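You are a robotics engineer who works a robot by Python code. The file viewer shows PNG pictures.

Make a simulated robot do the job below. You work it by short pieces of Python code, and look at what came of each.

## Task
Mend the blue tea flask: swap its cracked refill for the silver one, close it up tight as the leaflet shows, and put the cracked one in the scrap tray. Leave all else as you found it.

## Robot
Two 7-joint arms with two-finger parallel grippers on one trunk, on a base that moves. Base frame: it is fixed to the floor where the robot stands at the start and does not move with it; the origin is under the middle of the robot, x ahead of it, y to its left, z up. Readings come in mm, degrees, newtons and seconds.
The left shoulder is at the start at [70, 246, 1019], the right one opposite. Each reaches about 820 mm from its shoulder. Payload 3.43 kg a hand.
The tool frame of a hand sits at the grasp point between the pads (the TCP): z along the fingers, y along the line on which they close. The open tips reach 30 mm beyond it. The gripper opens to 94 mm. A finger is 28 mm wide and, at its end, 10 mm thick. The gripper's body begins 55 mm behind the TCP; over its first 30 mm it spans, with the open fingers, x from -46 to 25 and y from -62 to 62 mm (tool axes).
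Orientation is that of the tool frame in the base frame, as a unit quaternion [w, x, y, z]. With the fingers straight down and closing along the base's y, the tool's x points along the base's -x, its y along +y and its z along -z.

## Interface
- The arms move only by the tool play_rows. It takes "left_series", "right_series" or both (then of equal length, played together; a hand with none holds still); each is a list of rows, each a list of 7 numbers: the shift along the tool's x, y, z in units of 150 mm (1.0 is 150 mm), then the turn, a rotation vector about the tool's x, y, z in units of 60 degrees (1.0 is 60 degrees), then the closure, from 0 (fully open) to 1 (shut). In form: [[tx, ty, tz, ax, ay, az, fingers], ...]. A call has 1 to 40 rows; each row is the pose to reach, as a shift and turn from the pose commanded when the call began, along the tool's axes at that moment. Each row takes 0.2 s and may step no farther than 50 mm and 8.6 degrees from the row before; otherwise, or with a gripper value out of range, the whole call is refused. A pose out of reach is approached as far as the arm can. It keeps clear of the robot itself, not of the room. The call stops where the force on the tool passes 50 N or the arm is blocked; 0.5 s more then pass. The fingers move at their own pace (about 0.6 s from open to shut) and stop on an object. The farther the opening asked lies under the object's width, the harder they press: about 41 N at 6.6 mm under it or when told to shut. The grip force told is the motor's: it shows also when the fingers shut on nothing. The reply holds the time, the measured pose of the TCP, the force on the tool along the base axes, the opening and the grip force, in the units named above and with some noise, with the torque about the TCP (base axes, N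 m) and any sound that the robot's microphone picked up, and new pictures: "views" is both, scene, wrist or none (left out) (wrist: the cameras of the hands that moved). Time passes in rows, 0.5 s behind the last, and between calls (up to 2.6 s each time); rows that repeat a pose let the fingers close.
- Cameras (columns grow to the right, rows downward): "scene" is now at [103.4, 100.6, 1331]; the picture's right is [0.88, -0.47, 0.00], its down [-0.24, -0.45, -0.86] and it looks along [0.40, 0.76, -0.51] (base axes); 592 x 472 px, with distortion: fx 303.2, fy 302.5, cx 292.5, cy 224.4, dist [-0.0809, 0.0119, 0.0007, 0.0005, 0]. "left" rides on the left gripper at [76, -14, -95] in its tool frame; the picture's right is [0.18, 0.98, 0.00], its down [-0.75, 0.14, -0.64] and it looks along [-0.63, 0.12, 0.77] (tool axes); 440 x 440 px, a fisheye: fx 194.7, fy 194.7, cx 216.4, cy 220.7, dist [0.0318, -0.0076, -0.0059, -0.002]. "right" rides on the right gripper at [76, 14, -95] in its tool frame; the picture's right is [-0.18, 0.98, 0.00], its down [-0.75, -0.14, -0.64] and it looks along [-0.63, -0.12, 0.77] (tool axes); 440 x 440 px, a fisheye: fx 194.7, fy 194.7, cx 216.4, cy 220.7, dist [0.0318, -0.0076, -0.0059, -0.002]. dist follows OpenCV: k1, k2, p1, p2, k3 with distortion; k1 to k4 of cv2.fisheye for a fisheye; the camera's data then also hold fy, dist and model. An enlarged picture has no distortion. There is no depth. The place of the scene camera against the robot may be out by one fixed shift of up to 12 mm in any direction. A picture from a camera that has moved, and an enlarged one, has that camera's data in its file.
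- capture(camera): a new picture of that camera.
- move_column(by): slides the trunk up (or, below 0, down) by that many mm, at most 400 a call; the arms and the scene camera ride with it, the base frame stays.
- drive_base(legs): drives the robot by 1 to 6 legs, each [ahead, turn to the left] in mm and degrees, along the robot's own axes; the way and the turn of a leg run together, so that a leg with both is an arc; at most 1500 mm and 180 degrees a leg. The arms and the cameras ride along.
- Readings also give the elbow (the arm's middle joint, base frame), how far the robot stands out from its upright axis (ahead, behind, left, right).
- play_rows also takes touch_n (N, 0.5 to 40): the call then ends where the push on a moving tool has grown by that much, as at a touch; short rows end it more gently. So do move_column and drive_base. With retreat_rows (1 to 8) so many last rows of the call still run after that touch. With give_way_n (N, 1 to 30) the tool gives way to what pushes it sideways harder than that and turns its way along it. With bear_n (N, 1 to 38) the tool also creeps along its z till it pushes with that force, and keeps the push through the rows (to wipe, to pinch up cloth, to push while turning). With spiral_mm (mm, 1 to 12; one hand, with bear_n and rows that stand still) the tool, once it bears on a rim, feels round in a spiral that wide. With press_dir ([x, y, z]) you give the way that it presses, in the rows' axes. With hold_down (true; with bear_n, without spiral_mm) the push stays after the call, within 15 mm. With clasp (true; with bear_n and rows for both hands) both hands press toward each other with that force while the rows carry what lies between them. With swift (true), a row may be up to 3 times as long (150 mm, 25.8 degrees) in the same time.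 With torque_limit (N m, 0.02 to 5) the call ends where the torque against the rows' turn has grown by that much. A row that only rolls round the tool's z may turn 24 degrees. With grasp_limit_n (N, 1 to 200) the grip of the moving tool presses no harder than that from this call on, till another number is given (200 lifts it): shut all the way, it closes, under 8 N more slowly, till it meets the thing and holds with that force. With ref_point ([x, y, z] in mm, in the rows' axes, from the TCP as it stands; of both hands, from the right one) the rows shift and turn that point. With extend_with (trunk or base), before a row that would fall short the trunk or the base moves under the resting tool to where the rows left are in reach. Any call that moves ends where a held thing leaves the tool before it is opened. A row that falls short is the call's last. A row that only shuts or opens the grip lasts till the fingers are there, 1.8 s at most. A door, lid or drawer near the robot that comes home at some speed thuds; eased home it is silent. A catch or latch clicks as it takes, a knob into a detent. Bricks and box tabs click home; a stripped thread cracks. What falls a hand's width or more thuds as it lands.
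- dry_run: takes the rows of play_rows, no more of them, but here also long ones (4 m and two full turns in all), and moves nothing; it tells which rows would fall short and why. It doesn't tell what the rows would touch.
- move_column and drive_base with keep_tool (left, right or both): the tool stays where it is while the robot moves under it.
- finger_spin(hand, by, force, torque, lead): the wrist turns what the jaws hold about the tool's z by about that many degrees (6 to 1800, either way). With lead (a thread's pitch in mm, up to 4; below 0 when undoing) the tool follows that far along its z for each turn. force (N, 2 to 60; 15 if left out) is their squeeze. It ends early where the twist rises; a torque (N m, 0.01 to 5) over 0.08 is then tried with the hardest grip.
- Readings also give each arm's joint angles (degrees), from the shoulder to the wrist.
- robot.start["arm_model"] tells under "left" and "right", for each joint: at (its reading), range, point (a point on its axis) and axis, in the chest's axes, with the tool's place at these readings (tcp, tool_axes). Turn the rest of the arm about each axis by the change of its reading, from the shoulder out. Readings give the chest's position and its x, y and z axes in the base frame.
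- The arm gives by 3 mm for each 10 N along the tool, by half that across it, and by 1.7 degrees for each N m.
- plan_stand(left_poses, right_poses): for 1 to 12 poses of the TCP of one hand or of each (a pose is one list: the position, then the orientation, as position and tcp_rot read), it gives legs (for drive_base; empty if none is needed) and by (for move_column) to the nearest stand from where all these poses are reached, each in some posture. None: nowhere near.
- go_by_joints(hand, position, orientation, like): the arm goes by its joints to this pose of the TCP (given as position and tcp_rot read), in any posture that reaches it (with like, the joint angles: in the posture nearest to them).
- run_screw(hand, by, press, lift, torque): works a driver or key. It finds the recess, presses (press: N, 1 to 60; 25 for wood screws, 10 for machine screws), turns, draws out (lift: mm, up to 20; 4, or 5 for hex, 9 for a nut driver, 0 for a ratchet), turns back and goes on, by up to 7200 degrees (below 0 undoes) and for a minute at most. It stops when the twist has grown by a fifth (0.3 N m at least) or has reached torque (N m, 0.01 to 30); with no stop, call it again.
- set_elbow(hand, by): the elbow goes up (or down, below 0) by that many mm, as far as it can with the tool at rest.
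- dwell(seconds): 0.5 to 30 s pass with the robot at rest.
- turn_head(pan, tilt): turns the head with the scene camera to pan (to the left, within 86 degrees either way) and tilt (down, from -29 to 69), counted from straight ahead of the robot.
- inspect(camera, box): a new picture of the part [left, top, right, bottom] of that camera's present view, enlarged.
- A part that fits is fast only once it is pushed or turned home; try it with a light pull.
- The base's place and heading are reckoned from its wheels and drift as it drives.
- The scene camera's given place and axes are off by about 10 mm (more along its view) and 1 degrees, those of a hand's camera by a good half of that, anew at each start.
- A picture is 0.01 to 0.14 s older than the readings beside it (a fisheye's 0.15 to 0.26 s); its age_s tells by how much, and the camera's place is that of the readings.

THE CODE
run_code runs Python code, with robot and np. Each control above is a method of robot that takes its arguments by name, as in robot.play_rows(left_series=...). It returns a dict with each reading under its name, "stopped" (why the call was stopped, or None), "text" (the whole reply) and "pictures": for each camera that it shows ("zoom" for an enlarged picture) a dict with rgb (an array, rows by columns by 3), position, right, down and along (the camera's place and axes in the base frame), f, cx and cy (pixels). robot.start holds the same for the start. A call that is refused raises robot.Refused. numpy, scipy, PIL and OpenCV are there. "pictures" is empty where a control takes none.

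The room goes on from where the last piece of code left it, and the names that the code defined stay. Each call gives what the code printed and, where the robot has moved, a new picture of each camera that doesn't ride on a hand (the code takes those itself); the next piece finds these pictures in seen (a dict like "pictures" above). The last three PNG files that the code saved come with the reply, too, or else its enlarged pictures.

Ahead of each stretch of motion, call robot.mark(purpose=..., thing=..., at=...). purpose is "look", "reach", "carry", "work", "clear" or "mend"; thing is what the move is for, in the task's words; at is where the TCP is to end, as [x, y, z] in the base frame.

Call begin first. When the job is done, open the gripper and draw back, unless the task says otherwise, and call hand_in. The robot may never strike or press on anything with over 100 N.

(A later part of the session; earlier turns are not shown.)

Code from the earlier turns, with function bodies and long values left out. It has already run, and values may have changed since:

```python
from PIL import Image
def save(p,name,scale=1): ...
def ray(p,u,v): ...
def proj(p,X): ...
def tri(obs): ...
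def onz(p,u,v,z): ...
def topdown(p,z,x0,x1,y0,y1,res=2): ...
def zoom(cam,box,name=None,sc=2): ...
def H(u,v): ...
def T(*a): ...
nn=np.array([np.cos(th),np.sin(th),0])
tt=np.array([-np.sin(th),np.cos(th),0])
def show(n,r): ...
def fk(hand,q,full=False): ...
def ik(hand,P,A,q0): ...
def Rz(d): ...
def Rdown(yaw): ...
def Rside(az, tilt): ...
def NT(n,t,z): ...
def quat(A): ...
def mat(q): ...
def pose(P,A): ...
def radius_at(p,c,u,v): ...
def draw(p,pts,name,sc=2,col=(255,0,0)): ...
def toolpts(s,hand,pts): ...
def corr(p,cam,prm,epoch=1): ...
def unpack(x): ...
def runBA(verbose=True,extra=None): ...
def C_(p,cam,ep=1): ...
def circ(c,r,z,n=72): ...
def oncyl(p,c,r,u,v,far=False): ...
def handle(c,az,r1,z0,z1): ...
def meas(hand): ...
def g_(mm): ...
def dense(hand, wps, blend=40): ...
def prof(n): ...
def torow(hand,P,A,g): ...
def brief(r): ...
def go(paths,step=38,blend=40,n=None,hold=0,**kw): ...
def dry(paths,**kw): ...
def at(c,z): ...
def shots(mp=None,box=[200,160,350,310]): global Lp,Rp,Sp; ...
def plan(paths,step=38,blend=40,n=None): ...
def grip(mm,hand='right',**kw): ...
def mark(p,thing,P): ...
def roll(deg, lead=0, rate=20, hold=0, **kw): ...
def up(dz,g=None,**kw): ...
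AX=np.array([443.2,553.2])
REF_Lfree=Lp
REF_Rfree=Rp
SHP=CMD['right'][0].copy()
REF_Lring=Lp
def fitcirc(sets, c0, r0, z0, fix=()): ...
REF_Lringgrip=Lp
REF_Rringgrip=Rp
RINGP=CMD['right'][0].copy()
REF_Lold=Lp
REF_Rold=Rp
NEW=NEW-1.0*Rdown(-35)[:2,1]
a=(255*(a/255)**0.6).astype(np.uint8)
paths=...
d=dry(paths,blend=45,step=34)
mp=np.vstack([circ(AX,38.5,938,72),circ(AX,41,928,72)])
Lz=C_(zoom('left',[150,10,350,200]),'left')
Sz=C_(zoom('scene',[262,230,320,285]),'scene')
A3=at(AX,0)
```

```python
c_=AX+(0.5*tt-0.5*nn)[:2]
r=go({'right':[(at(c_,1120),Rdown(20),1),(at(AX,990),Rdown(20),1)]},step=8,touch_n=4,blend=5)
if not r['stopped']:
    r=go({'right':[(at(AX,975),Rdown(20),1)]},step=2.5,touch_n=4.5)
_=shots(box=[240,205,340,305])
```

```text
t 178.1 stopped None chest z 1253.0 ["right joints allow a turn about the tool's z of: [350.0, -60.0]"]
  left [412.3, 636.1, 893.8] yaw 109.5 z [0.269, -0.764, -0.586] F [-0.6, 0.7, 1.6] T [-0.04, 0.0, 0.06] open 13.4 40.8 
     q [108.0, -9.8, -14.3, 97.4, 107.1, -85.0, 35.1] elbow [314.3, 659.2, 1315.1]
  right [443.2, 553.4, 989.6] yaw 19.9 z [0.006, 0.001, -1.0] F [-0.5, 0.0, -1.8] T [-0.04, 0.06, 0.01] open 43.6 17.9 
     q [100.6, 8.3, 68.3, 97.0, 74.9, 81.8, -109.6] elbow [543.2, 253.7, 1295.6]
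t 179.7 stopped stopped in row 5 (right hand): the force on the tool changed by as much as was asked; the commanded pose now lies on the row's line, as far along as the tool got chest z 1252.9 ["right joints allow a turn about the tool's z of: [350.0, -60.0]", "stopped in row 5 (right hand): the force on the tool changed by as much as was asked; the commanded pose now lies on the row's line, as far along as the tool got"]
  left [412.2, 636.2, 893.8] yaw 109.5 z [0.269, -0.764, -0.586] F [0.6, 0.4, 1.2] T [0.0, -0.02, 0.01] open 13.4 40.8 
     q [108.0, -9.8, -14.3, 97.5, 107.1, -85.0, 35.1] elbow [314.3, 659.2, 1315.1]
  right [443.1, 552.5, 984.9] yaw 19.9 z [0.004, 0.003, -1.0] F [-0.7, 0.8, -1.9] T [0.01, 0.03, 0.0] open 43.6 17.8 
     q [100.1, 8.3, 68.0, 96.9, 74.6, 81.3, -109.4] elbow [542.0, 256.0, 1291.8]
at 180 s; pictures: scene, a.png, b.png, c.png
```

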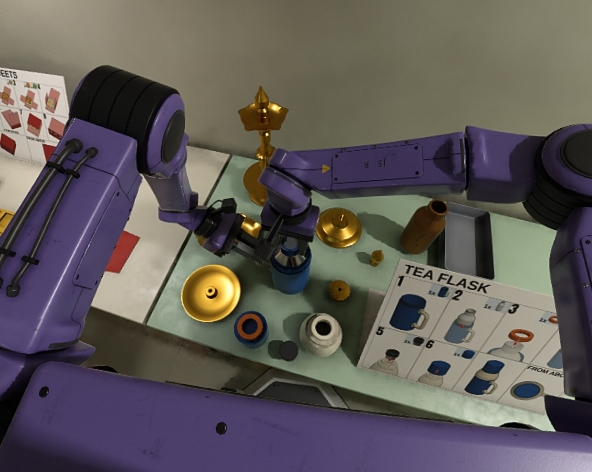

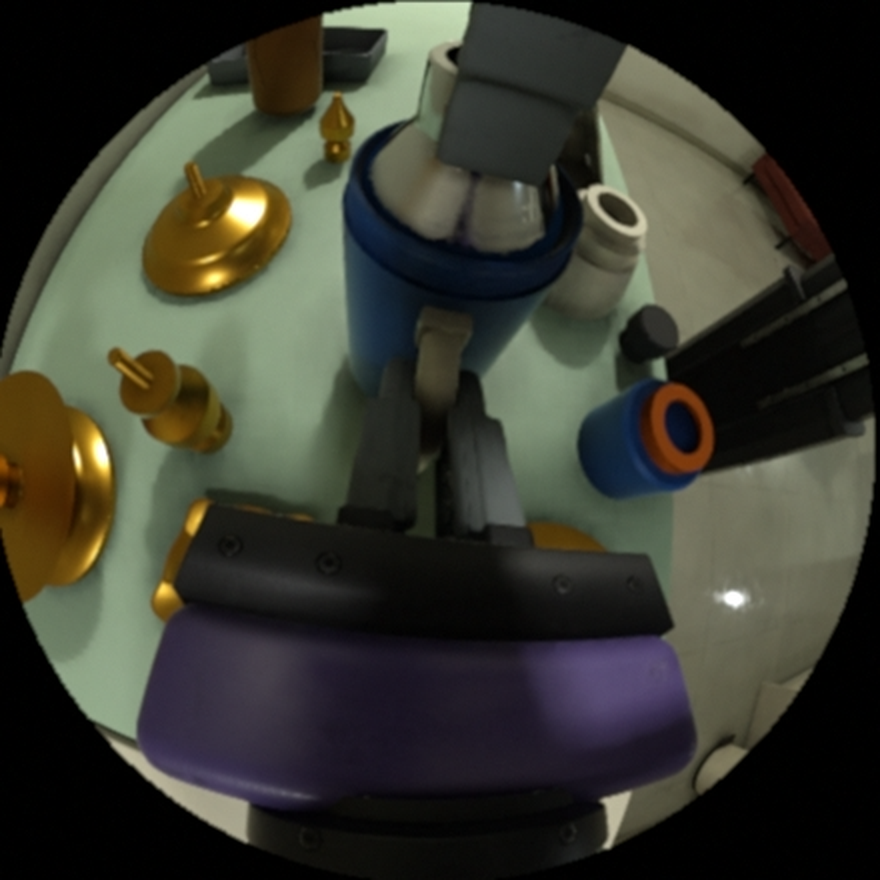

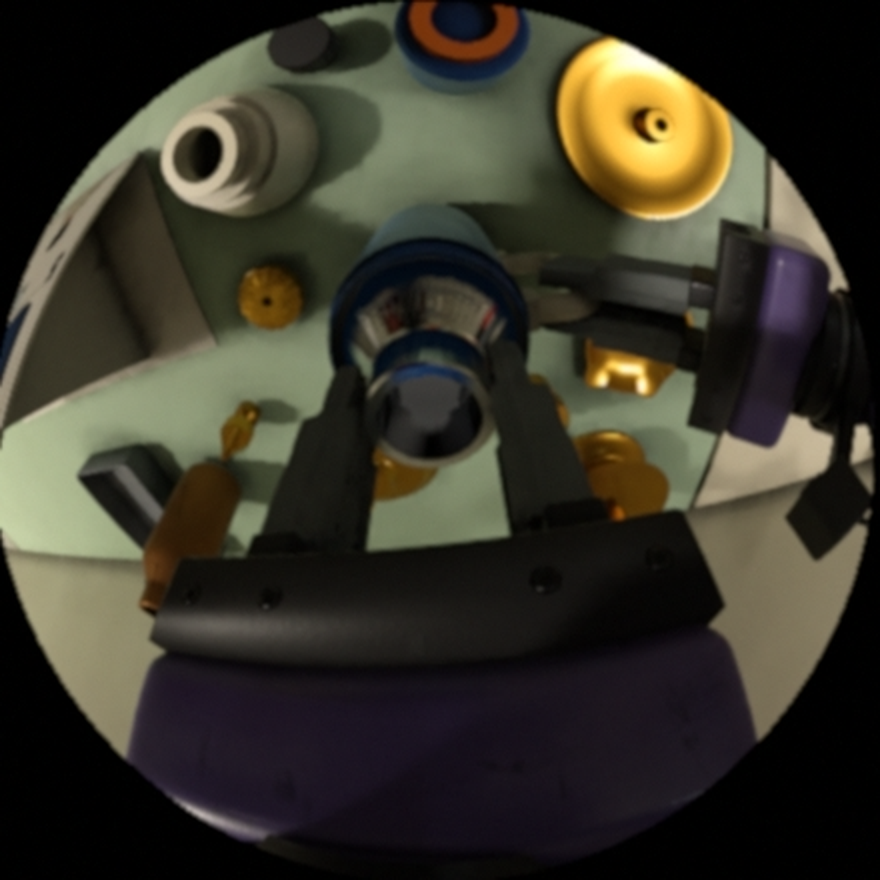

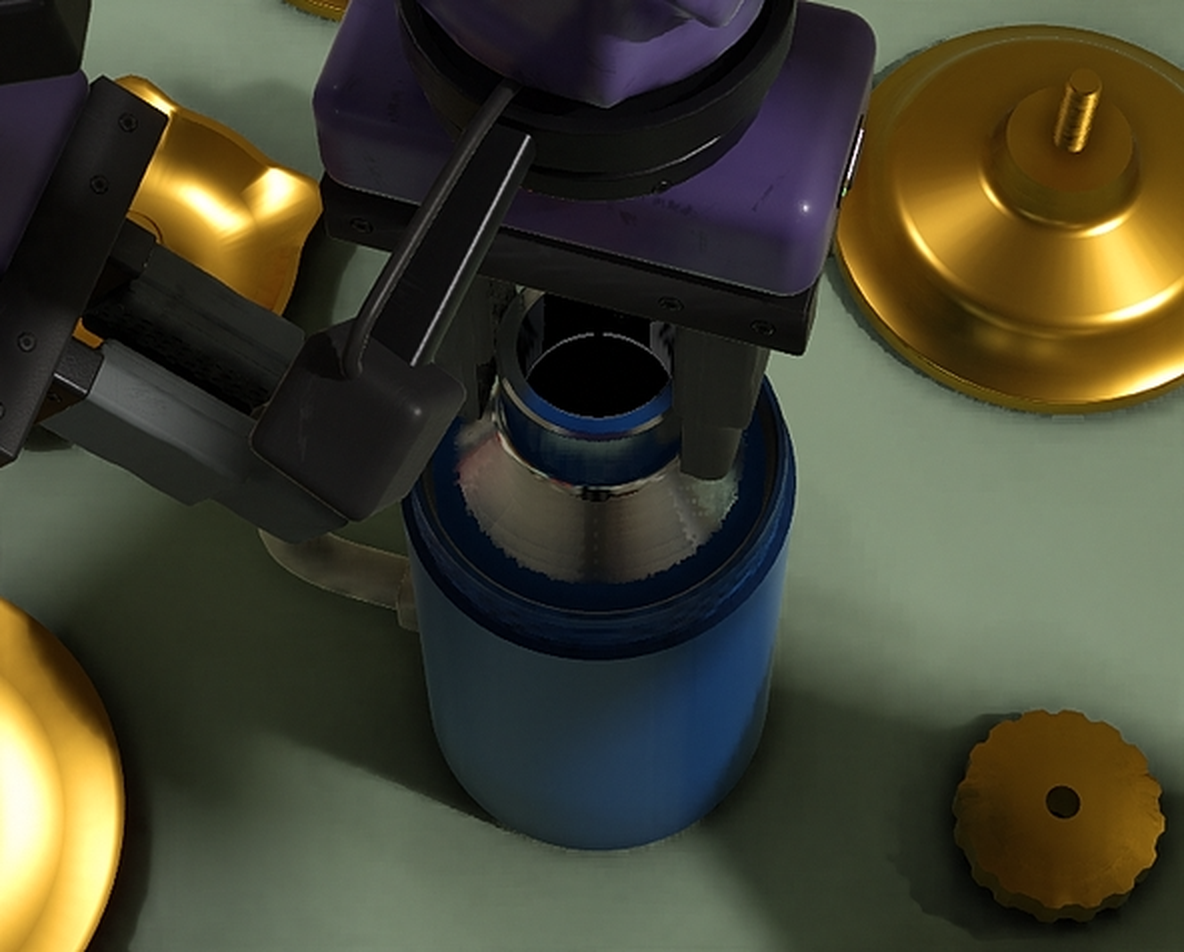

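```python
r=up(-1.5,n=1,hold=2)
mark('clear','silver refill',at(AX,1035))
r=grip(60)
RG=RINGP[:2]+1.0*nn[:2]
paths={'right':[(at(AX,1042),Rdown(20),g_(64)),(NT(475,385,1025),Rdown(20),g_(70)),(at(RG,930),Rdown(20),g_(72)),(at(RG,870),Rdown(20),g_(72))]}
mark('reach','orange sealing ring',at(RG,870))
r=go(paths,blend=25,step=34)
_=shots(box=[250,215,330,295])
a=np.hstack([REF_Lold['rgb'][0:160,160:310],Lp['rgb'][0:160,160:310]]).astype(float); a=(255*(a/255)**0.7).astype(np.uint8)
Image.fromarray(a).resize((1200,640),Image.LANCZOS).save('a.png')
def cmp(p,q,box,name,gam=0.7):
    x0,y0,x1,y1=box; a=np.hstack([p['rgb'][y0:y1,x0:x1],q['rgb'][y0:y1,x0:x1]]).astype(float); a=(255*(a/255)**gam).astype(np.uint8)
    Image.fromarray(a).resize((a.shape[1]*4,a.shape[0]*4),Image.LANCZOS).save(name)
cmp(REF_Rringgrip,Rp,(140,100,290,260),'b.png')
```

```text
t 180.4 stopped None chest z 1253.1 ["right joints allow a turn about the tool's z of: [350.0, -60.0]"]
  left [412.2, 636.1, 893.8] yaw 109.5 z [0.269, -0.762, -0.589] F [1.4, 1.0, 2.1] T [0.0, 0.0, 0.03] open 13.4 41.0 
     q [108.0, -9.9, -14.3, 97.4, 107.1, -85.0, 35.1] elbow [314.3, 659.2, 1315.1]
  right [443.0, 552.4, 984.8] yaw 19.9 z [0.004, 0.003, -1.0] F [-0.5, 0.0, 2.3] T [-0.02, 0.09, 0.02] open 43.6 18.4 
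     q [100.1, 8.2, 67.9, 96.8, 74.6, 81.3, -109.4] elbow [543.3, 256.0, 1292.7]
t 181.4 stopped None chest z 1253.0 ["right joints allow a turn about the tool's z of: [350.0, -60.0]"]
  left [412.3, 636.1, 893.8] yaw 109.6 z [0.266, -0.763, -0.59] F [1.1, 0.2, 0.9] T [-0.02, 0.03, 0.03] open 13.4 41.3 
     q [108.0, -9.9, -14.3, 97.4, 107.1, -85.0, 35.1] elbow [314.3, 659.2, 1315.1]
  right [443.2, 552.7, 984.8] yaw 19.9 z [0.004, 0.001, -1.0] F [-0.4, -0.1, 0.2] T [0.01, -0.01, -0.01] open 59.5 0.1 
     q [100.1, 8.2, 68.0, 96.8, 74.6, 81.3, -109.4] elbow [543.3, 256.0, 1292.7]
t 184.4 stopped None chest z 1253.0 ["right joints allow a turn about the tool's z of: [320.0, -90.0]"]
  left [412.2, 636.1, 893.8] yaw 109.6 z [0.266, -0.763, -0.59] F [0.4, -0.5, 0.4] T [-0.01, 0.0, 0.06] open 13.4 40.8 
     q [108.0, -9.9, -14.3, 97.4, 107.1, -85.0, 35.1] elbow [314.3, 659.2, 1315.1]
  right [278.7, 542.9, 869.3] yaw 19.9 z [0.0, -0.002, -1.0] F [-0.3, 0.3, -0.5] T [0.01, 0.01, 0.0] open 71.4 0.1 
     q [87.2, -11.8, 59.8, 97.7, 62.6, 72.2, -79.2] elbow [481.8, 336.1, 1222.1]
at 184 s; pictures: scene, c.png, a.png, b.png
```

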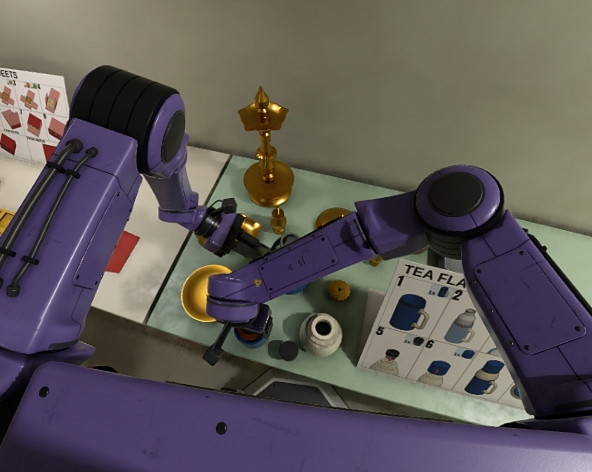

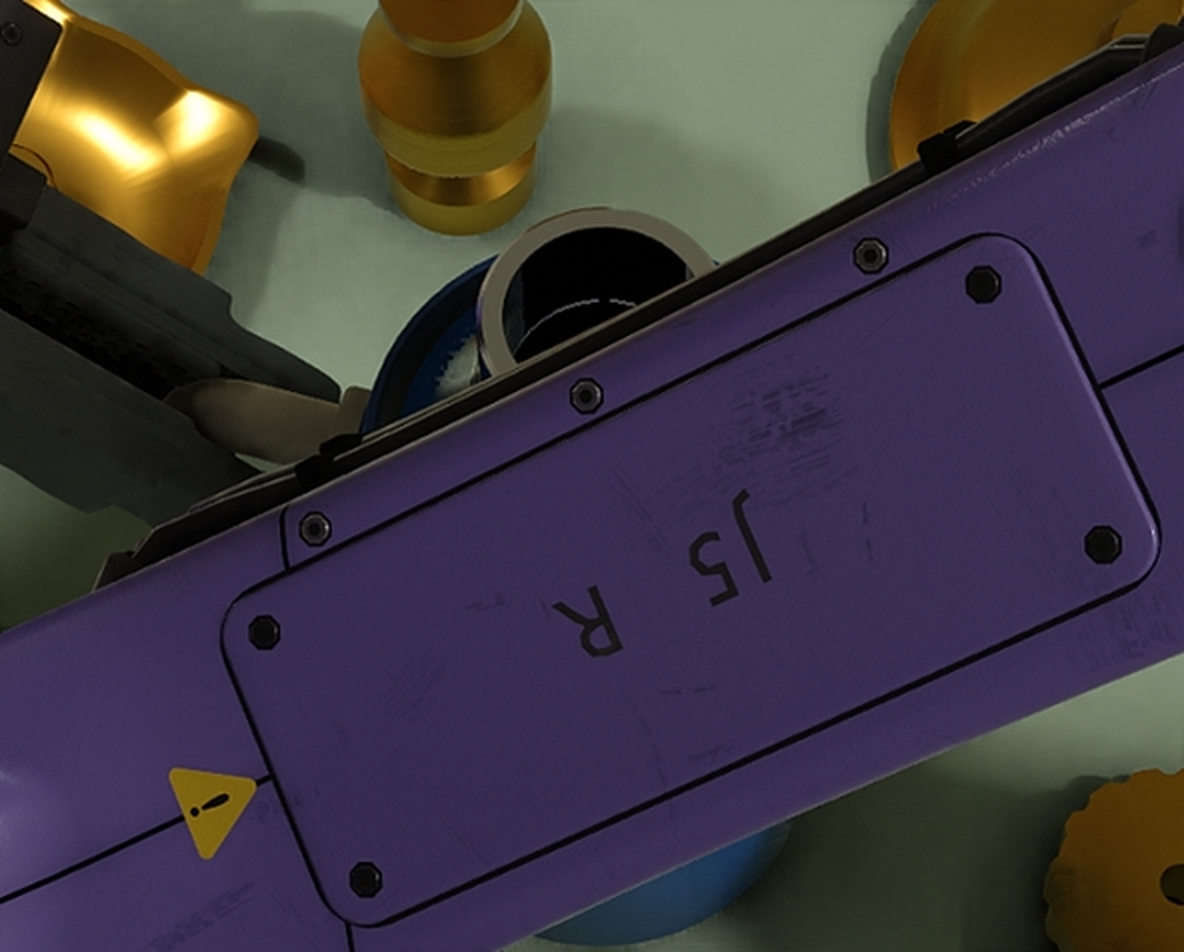

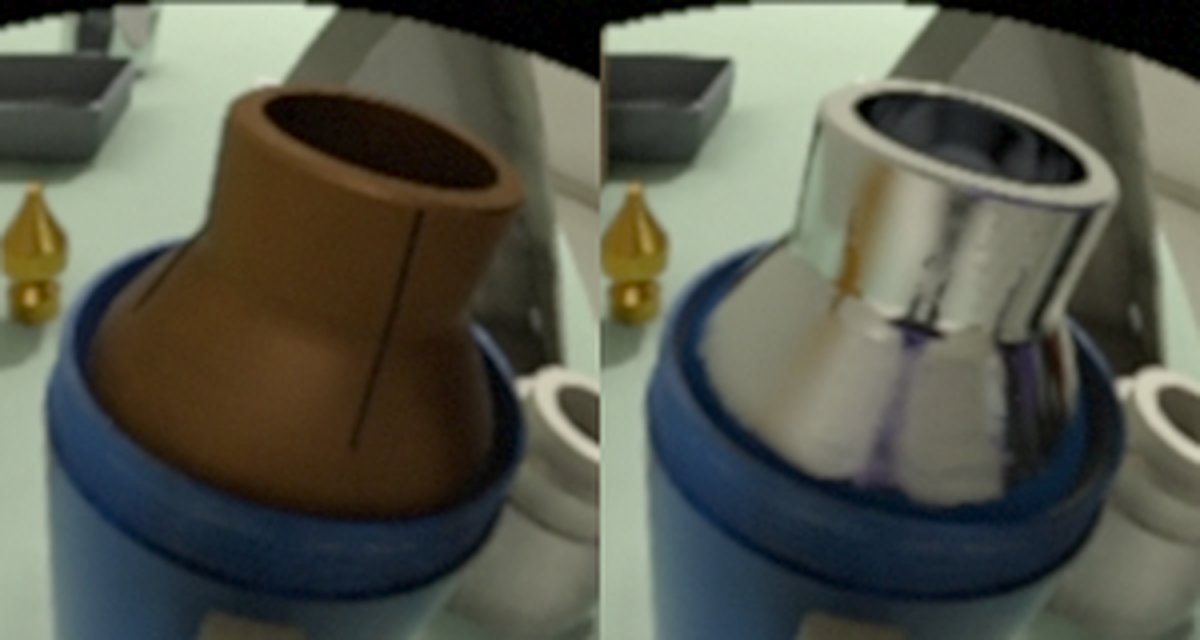

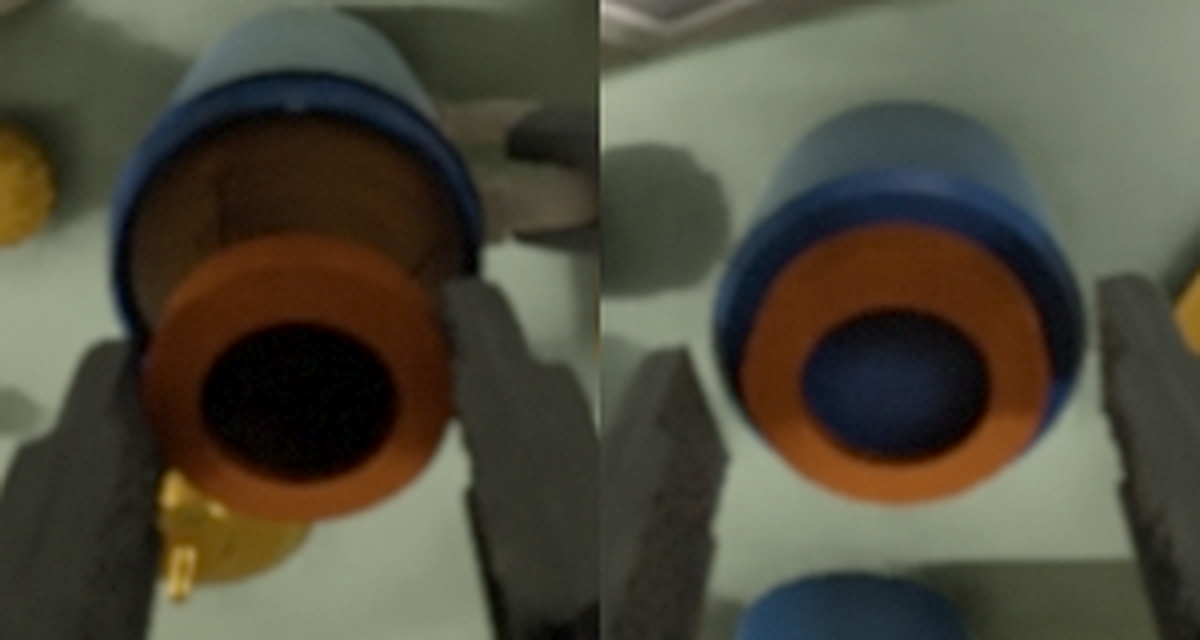

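```python
r=grip(0,grasp_limit_n=18)
c_=np.array([444.4,553.2])
paths={'right':[(at(RG,925),Rdown(20),1),(NT(475,385,1030),Rdown(20),1),(at(c_,1042),Rdown(20),1),(at(c_,1013),Rdown(20),1)]}
mark('carry','orange sealing ring',at(c_,999))
r=go(paths,blend=25,step=34)
_=shots(box=[255,210,325,275])
cmp(REF_Rringgrip,Rp,(140,100,290,260),'b.png'); cmp(REF_Lringgrip,Lp,(180,0,330,130),'a.png')
```

```text
t 185.9 stopped None chest z 1253.0 ["right joints allow a turn about the tool's z of: [320.0, -90.0]"]
  left [412.2, 636.1, 893.8] yaw 109.6 z [0.266, -0.763, -0.59] F [0.6, 0.8, 1.4] T [-0.01, 0.0, 0.04] open 13.4 40.8 
     q [108.0, -9.9, -14.3, 97.4, 107.1, -85.0, 35.1] elbow [314.3, 659.2, 1315.1]
  right [278.7, 543.1, 869.1] yaw 19.9 z [0.0, -0.002, -1.0] F [0.5, 0.8, -0.3] T [0.0, -0.03, -0.03] open 53.3 17.2 
     q [87.2, -11.8, 59.8, 97.6, 62.6, 72.1, -79.3] elbow [481.8, 336.1, 1222.1]
t 188.8 stopped None chest z 1253.0 ["right joints allow a turn about the tool's z of: [340.0, -60.0]"]
  left [412.2, 636.1, 893.8] yaw 109.4 z [0.267, -0.762, -0.59] F [-0.4, 0.3, 2.1] T [-0.03, 0.06, 0.01] open 13.4 40.8 
     q [108.0, -9.9, -14.3, 97.4, 107.0, -85.0, 35.1] elbow [314.3, 659.2, 1315.1]
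  right [444.0, 554.5, 1012.1] yaw 20.0 z [0.0, -0.002, -1.0] F [-1.0, 0.7, -0.6] T [-0.02, 0.01, 0.0] open 53.4 16.8 
     q [103.5, 8.7, 69.1, 97.4, 77.6, 83.2, -111.2] elbow [540.2, 251.3, 1310.3]
at 189 s; pictures: scene, c.png, b.png, a.png
```

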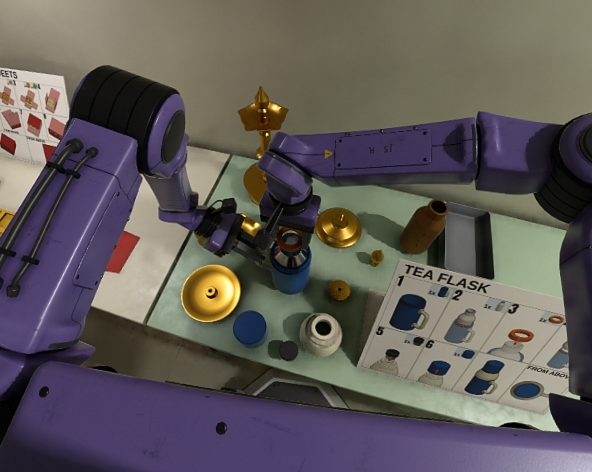

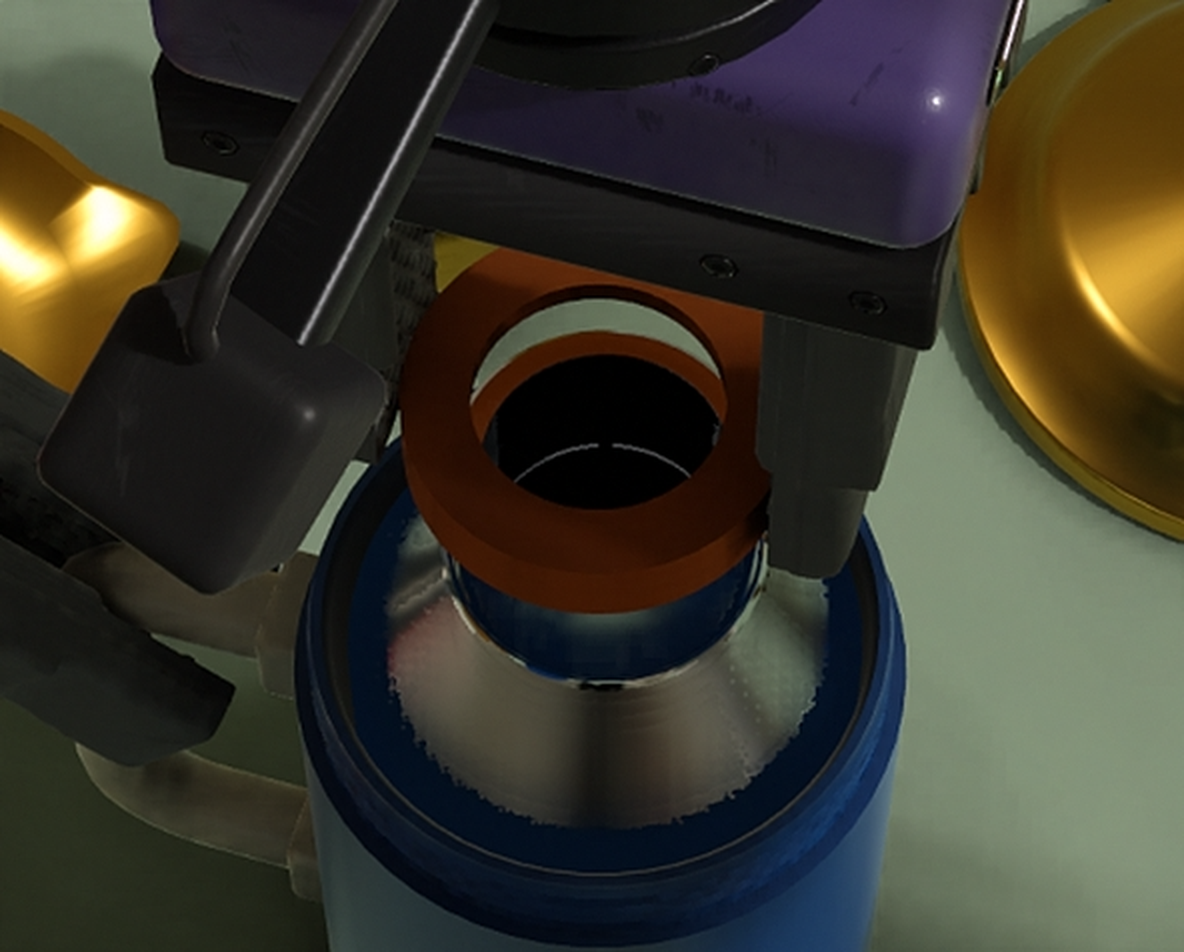

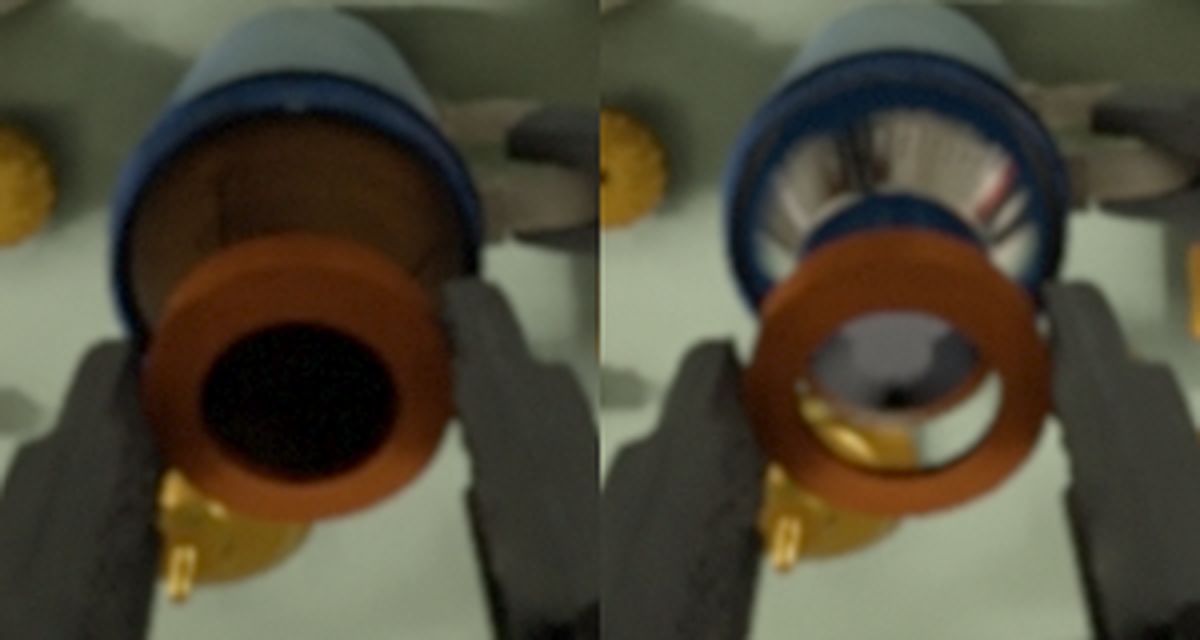

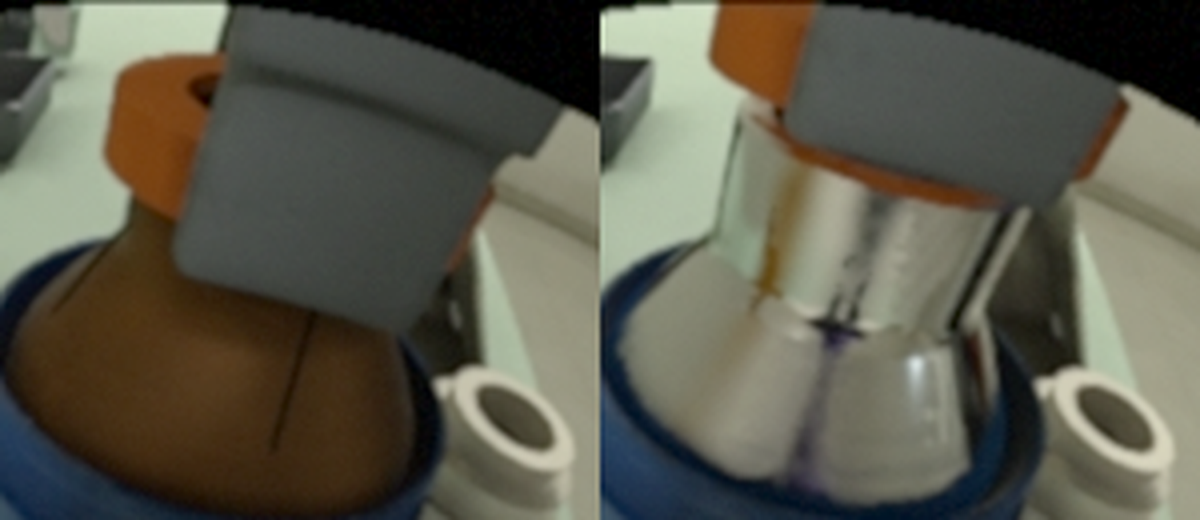

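```python
a1,a2=radius_at(Lp,A3,415.5,22.5),radius_at(Lp,A3,616,68); b1,b2=radius_at(Lp,A3,427,62.5),radius_at(Lp,A3,573,115)
print(a1,a2,b1,b2); dn=(b1+b2)/2-(a1+a2)/2; print('dn',dn)
print(fitcirc([(Sp,[(471,395),(727,400),(598,284),(598,510)])],AX,17,989.3,fix=(3,)), fitcirc([(Sp,[(605,330),(520,358),(690,357),(476,402)])],AX,22,973,fix=(2,3)))
```

```text
27.230406214903347 -25.57745156108334 22.12337685540946 -21.668959270347237
dn -0.5992685343788917
(array([444.6, 554.8,  17.5, 989.3]), np.float64(0.04)) (array([442.9, 551.8,  22. , 973. ]), np.float64(0.35))
at 189 s; pictures: none, as the robot has not moved
```

```python
c_=c_+(-0.9*nn-1.1*tt)[:2]
r=go({'right':[(at(c_,1009),Rdown(20),1),(at(c_,993),Rdown(20),1)]},step=2.5,blend=2,touch_n=4)
_=shots(box=[240,205,340,305])
cmp(REF_Rringgrip,Rp,(140,100,290,260),'b.png'); cmp(REF_Lringgrip,Lp,(180,0,330,130),'a.png')
```

```text
t 191.2 stopped stopped in row 9 (right hand): the force on the tool changed by as much as was asked; the commanded pose now lies on the row's line, as far along as the tool got chest z 1252.9 ["right joints allow a turn about the tool's z of: [350.0, -60.0]", "stopped in row 9 (right hand): the force on the tool changed by as much as was asked; the commanded pose now lies on the row's line, as far along as the tool got"]
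  left [412.1, 636.1, 893.8] yaw 109.4 z [0.267, -0.762, -0.59] F [-0.3, 0.5, 0.9] T [-0.01, 0.02, 0.0] open 13.4 40.9 
     q [108.0, -9.9, -14.3, 97.4, 107.1, -85.0, 35.1] elbow [314.3, 659.2, 1315.1]
  right [444.3, 552.9, 997.3] yaw 20.0 z [0.0, -0.002, -1.0] F [-0.4, 0.0, 0.8] T [0.0, -0.02, 0.0] open 53.4 16.3 
     q [102.2, 8.5, 68.2, 97.3, 76.7, 81.8, -110.2] elbow [540.0, 251.8, 1305.3]
at 191 s; pictures: scene, c.png, b.png, a.png
```

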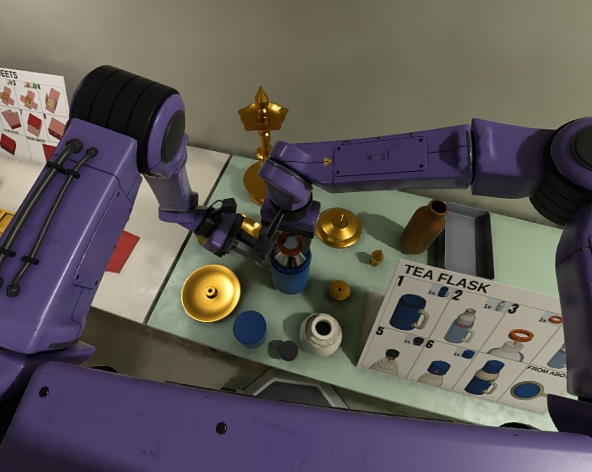

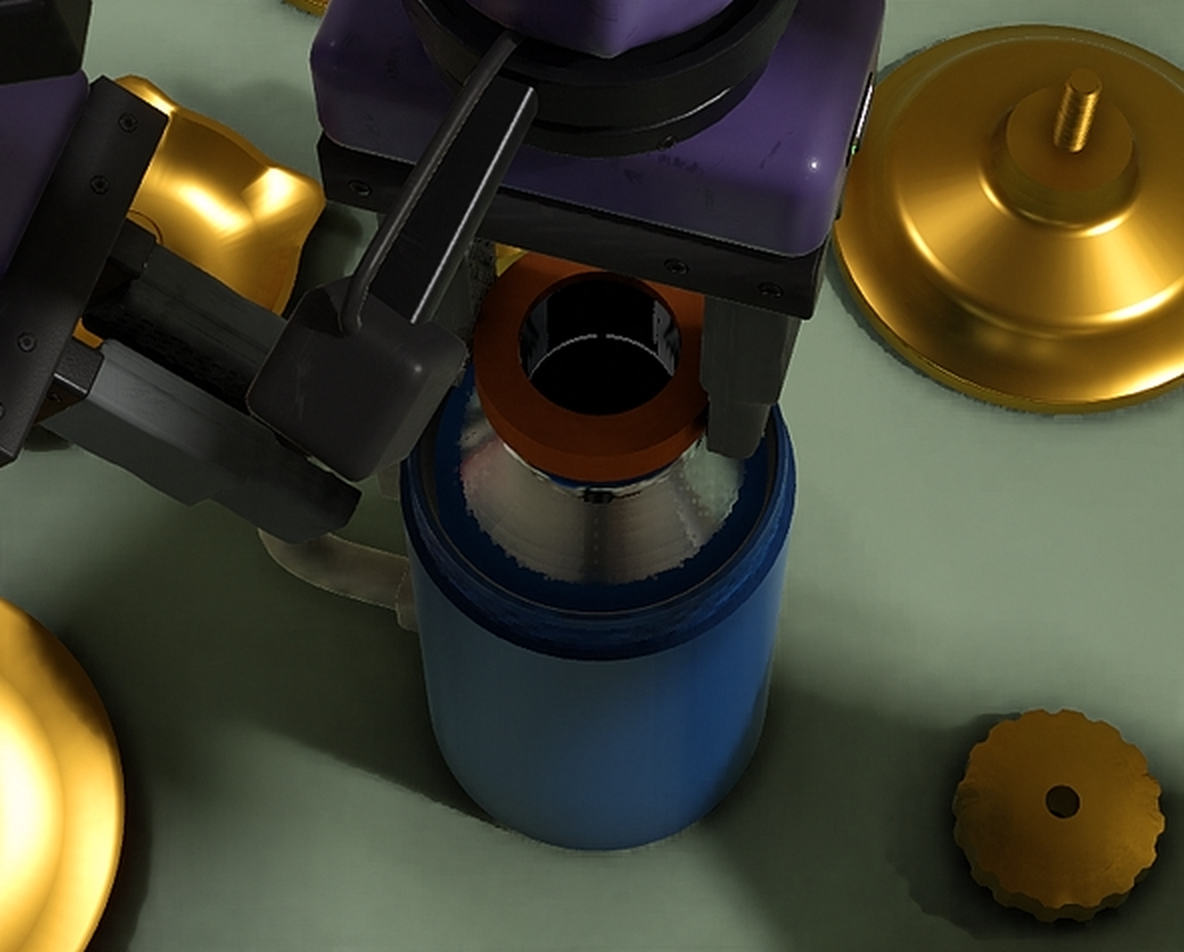

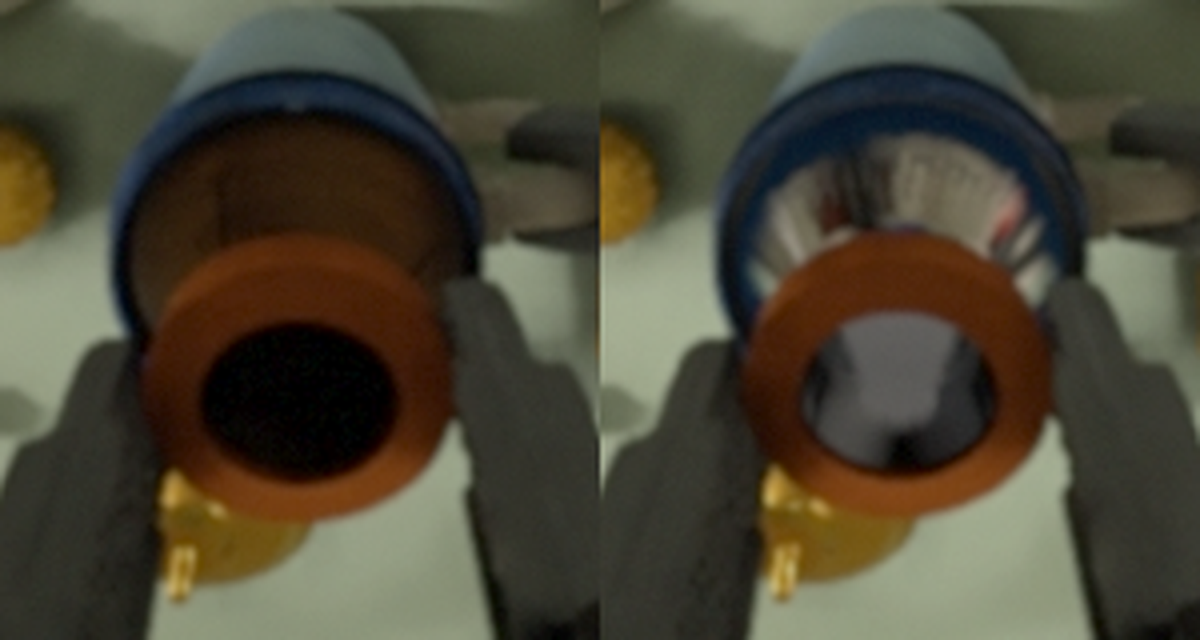

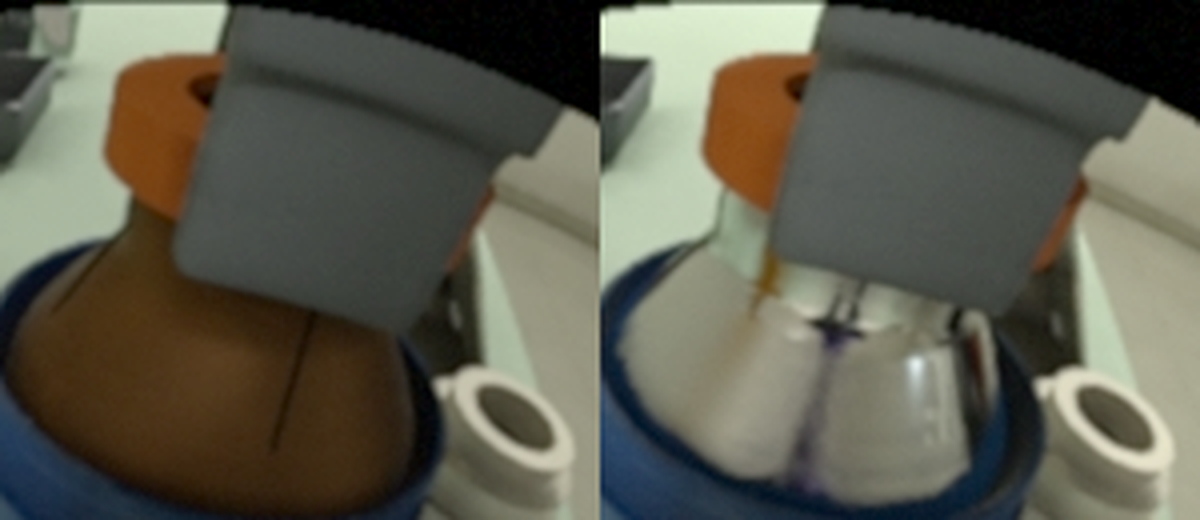

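```python
mark('clear','orange sealing ring',at(AX,1040))
r=grip(70)
SH=SHP[:2]
paths={'right':[(at(c_,1050),Rdown(20),g_(72)),(NT(500,300,1040),Rdown(20),g_(80)),(at(SH,945),Rdown(20),g_(80)),(at(SH,866),Rdown(20),g_(80))]}
mark('reach','flask shoulder',at(SH,866))
r=go(paths,blend=25,step=34)
_=shots(box=[240,205,340,305])
cmp(REF_Rfree,Rp,(140,100,290,260),'b.png'); cmp(REF_Lring,Lp,(160,0,310,160),'a.png')
```

```text
t 191.7 stopped None chest z 1253.0 ["right joints allow a turn about the tool's z of: [350.0, -60.0]"]
  left [412.1, 636.1, 893.8] yaw 109.4 z [0.267, -0.762, -0.59] F [-0.8, 0.5, 1.3] T [-0.01, 0.05, 0.04] open 13.4 40.7 
     q [108.0, -9.9, -14.3, 97.4, 107.1, -85.0, 35.1] elbow [314.3, 659.2, 1315.1]
  right [444.4, 553.0, 997.2] yaw 20.0 z [0.0, -0.002, -1.0] F [-0.2, -0.3, -0.4] T [0.02, -0.01, -0.02] open 70.4 0.2 
     q [102.1, 8.5, 68.2, 97.3, 76.7, 81.8, -110.2] elbow [538.8, 249.8, 1303.3]
t 195.2 stopped None chest z 1253.5 ["right joints allow a turn about the tool's z of: [360.0, -120.0]"]
  left [412.1, 636.1, 893.8] yaw 109.4 z [0.267, -0.762, -0.59] F [0.4, 0.9, 1.5] T [0.0, 0.02, 0.01] open 13.4 41.3 
     q [107.9, -9.9, -14.3, 97.3, 107.1, -85.0, 35.1] elbow [314.3, 659.2, 1315.1]
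  right [367.4, 411.0, 865.6] yaw 19.9 z [-0.003, 0.004, -1.0] F [0.4, -0.4, 0.3] T [0.0, 0.0, -0.02] open 79.0 0.0 
     q [91.5, 17.4, 51.8, 122.5, 49.9, 68.0, -79.2] elbow [560.1, 210.1, 1242.0]
at 195 s; pictures: scene, c.png, b.png, a.png
```

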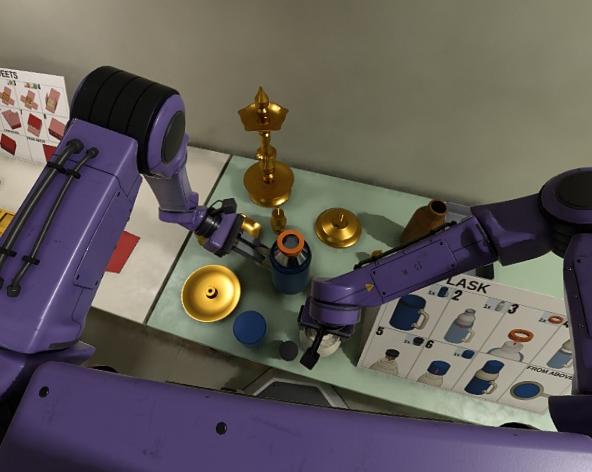

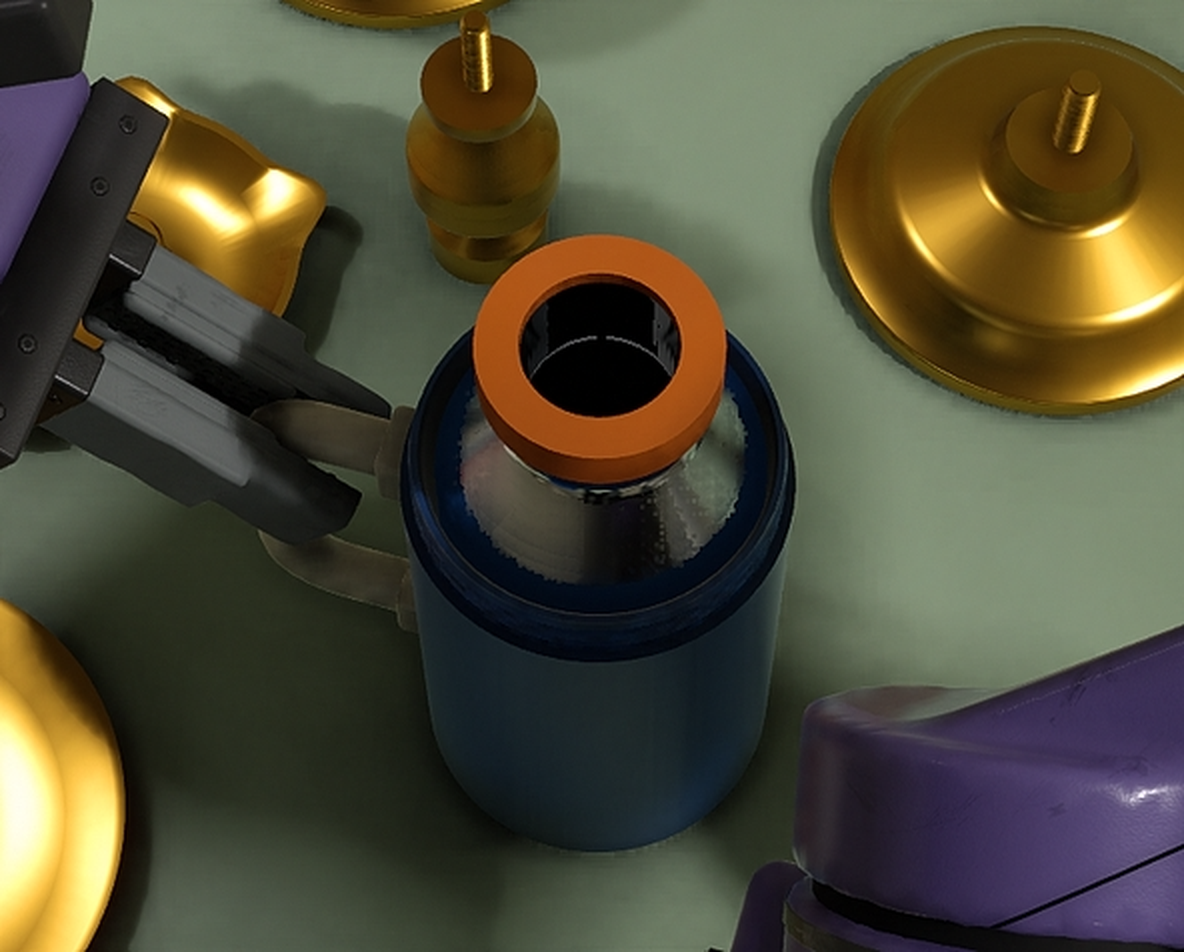

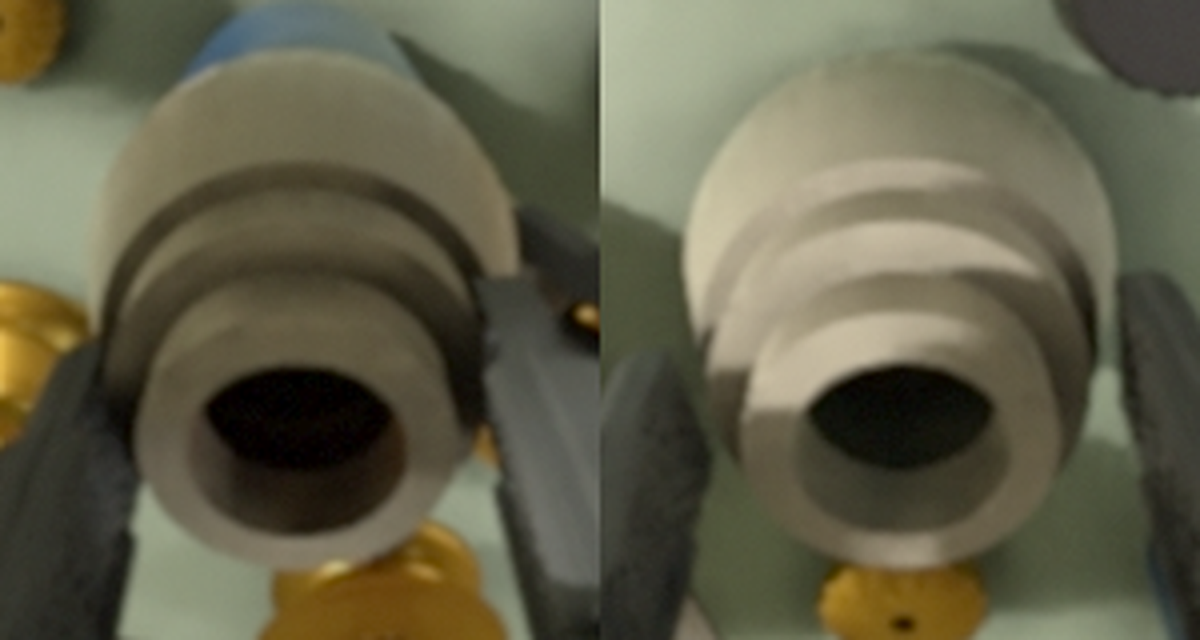

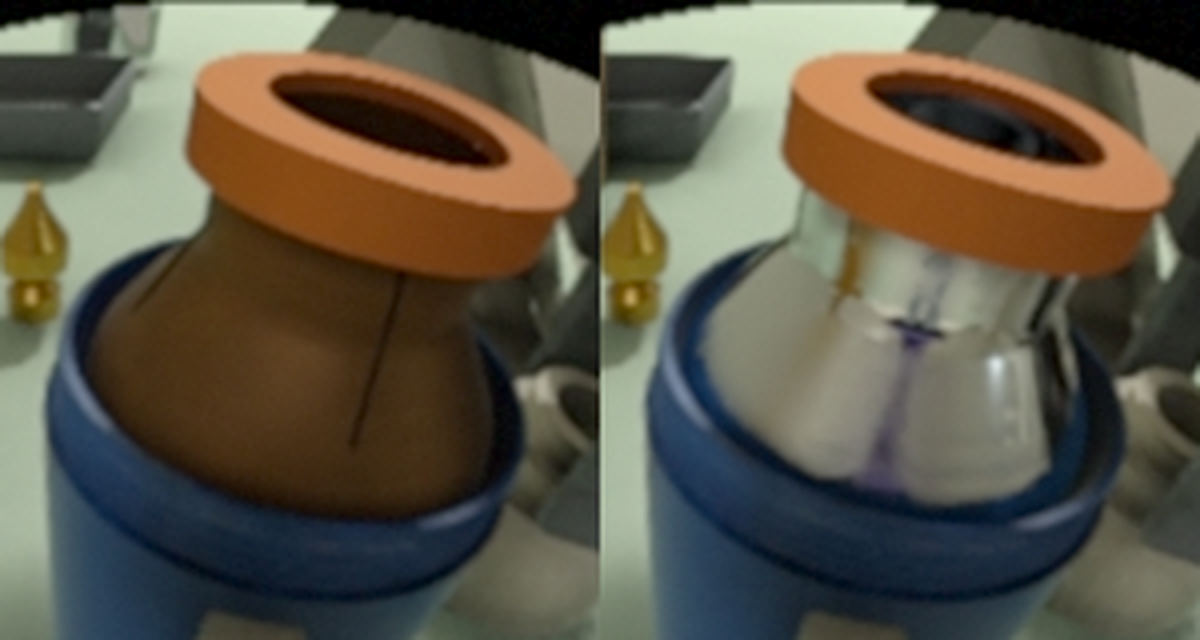

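```python
r=grip(0,grasp_limit_n=200)
paths={'right':[(at(SH,975),Rdown(20),1),(NT(495,305,1105),Rdown(28),1),(at(AX,1115),Rdown(46),1),(at(AX,1024),Rdown(50),1)]}
mark('carry','flask shoulder',at(AX,1009))
r=go(paths,blend=28,step=32)
_=shots(box=[240,205,340,305])
cmp(REF_Rfree,Rp,(140,90,290,260),'b.png'); cmp(REF_Lfree,Lp,(160,0,330,170),'a.png')
```

```text
t 196.3 stopped None chest z 1253.5 ["right joints allow a turn about the tool's z of: [360.0, -120.0]"]
  left [412.1, 636.1, 893.8] yaw 109.4 z [0.267, -0.762, -0.59] F [-0.7, 0.3, 2.7] T [-0.02, 0.0, 0.03] open 13.4 41.2 
     q [107.9, -9.9, -14.3, 97.3, 107.1, -85.0, 35.1] elbow [314.3, 659.2, 1315.1]
  right [367.3, 411.1, 865.7] yaw 19.9 z [-0.003, 0.004, -1.0] F [0.3, 0.5, 0.1] T [-0.02, 0.03, 0.02] open 64.1 41.1 
     q [91.5, 17.4, 51.8, 122.6, 49.9, 68.0, -79.1] elbow [560.1, 210.1, 1242.0]
t 200.4 stopped None chest z 1253.3 ["right joints allow a turn about the tool's z of: [360.0, -30.0]"]
  left [412.1, 636.1, 893.8] yaw 109.4 z [0.267, -0.762, -0.59] F [-0.5, 0.2, 1.1] T [-0.01, 0.04, -0.05] open 13.4 41.1 
     q [107.9, -9.9, -14.3, 97.3, 107.0, -85.0, 35.1] elbow [314.3, 659.2, 1315.1]
  right [443.4, 551.9, 1025.1] yaw 50.1 z [-0.002, -0.001, -1.0] F [0.1, -0.1, 0.3] T [0.02, 0.02, 0.03] open 64.1 41.3 
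     q [106.0, 8.9, 68.9, 98.1, 80.1, 83.0, -141.6] elbow [537.0, 247.8, 1321.9]
at 200 s; pictures: scene, c.png, b.png, a.png
```

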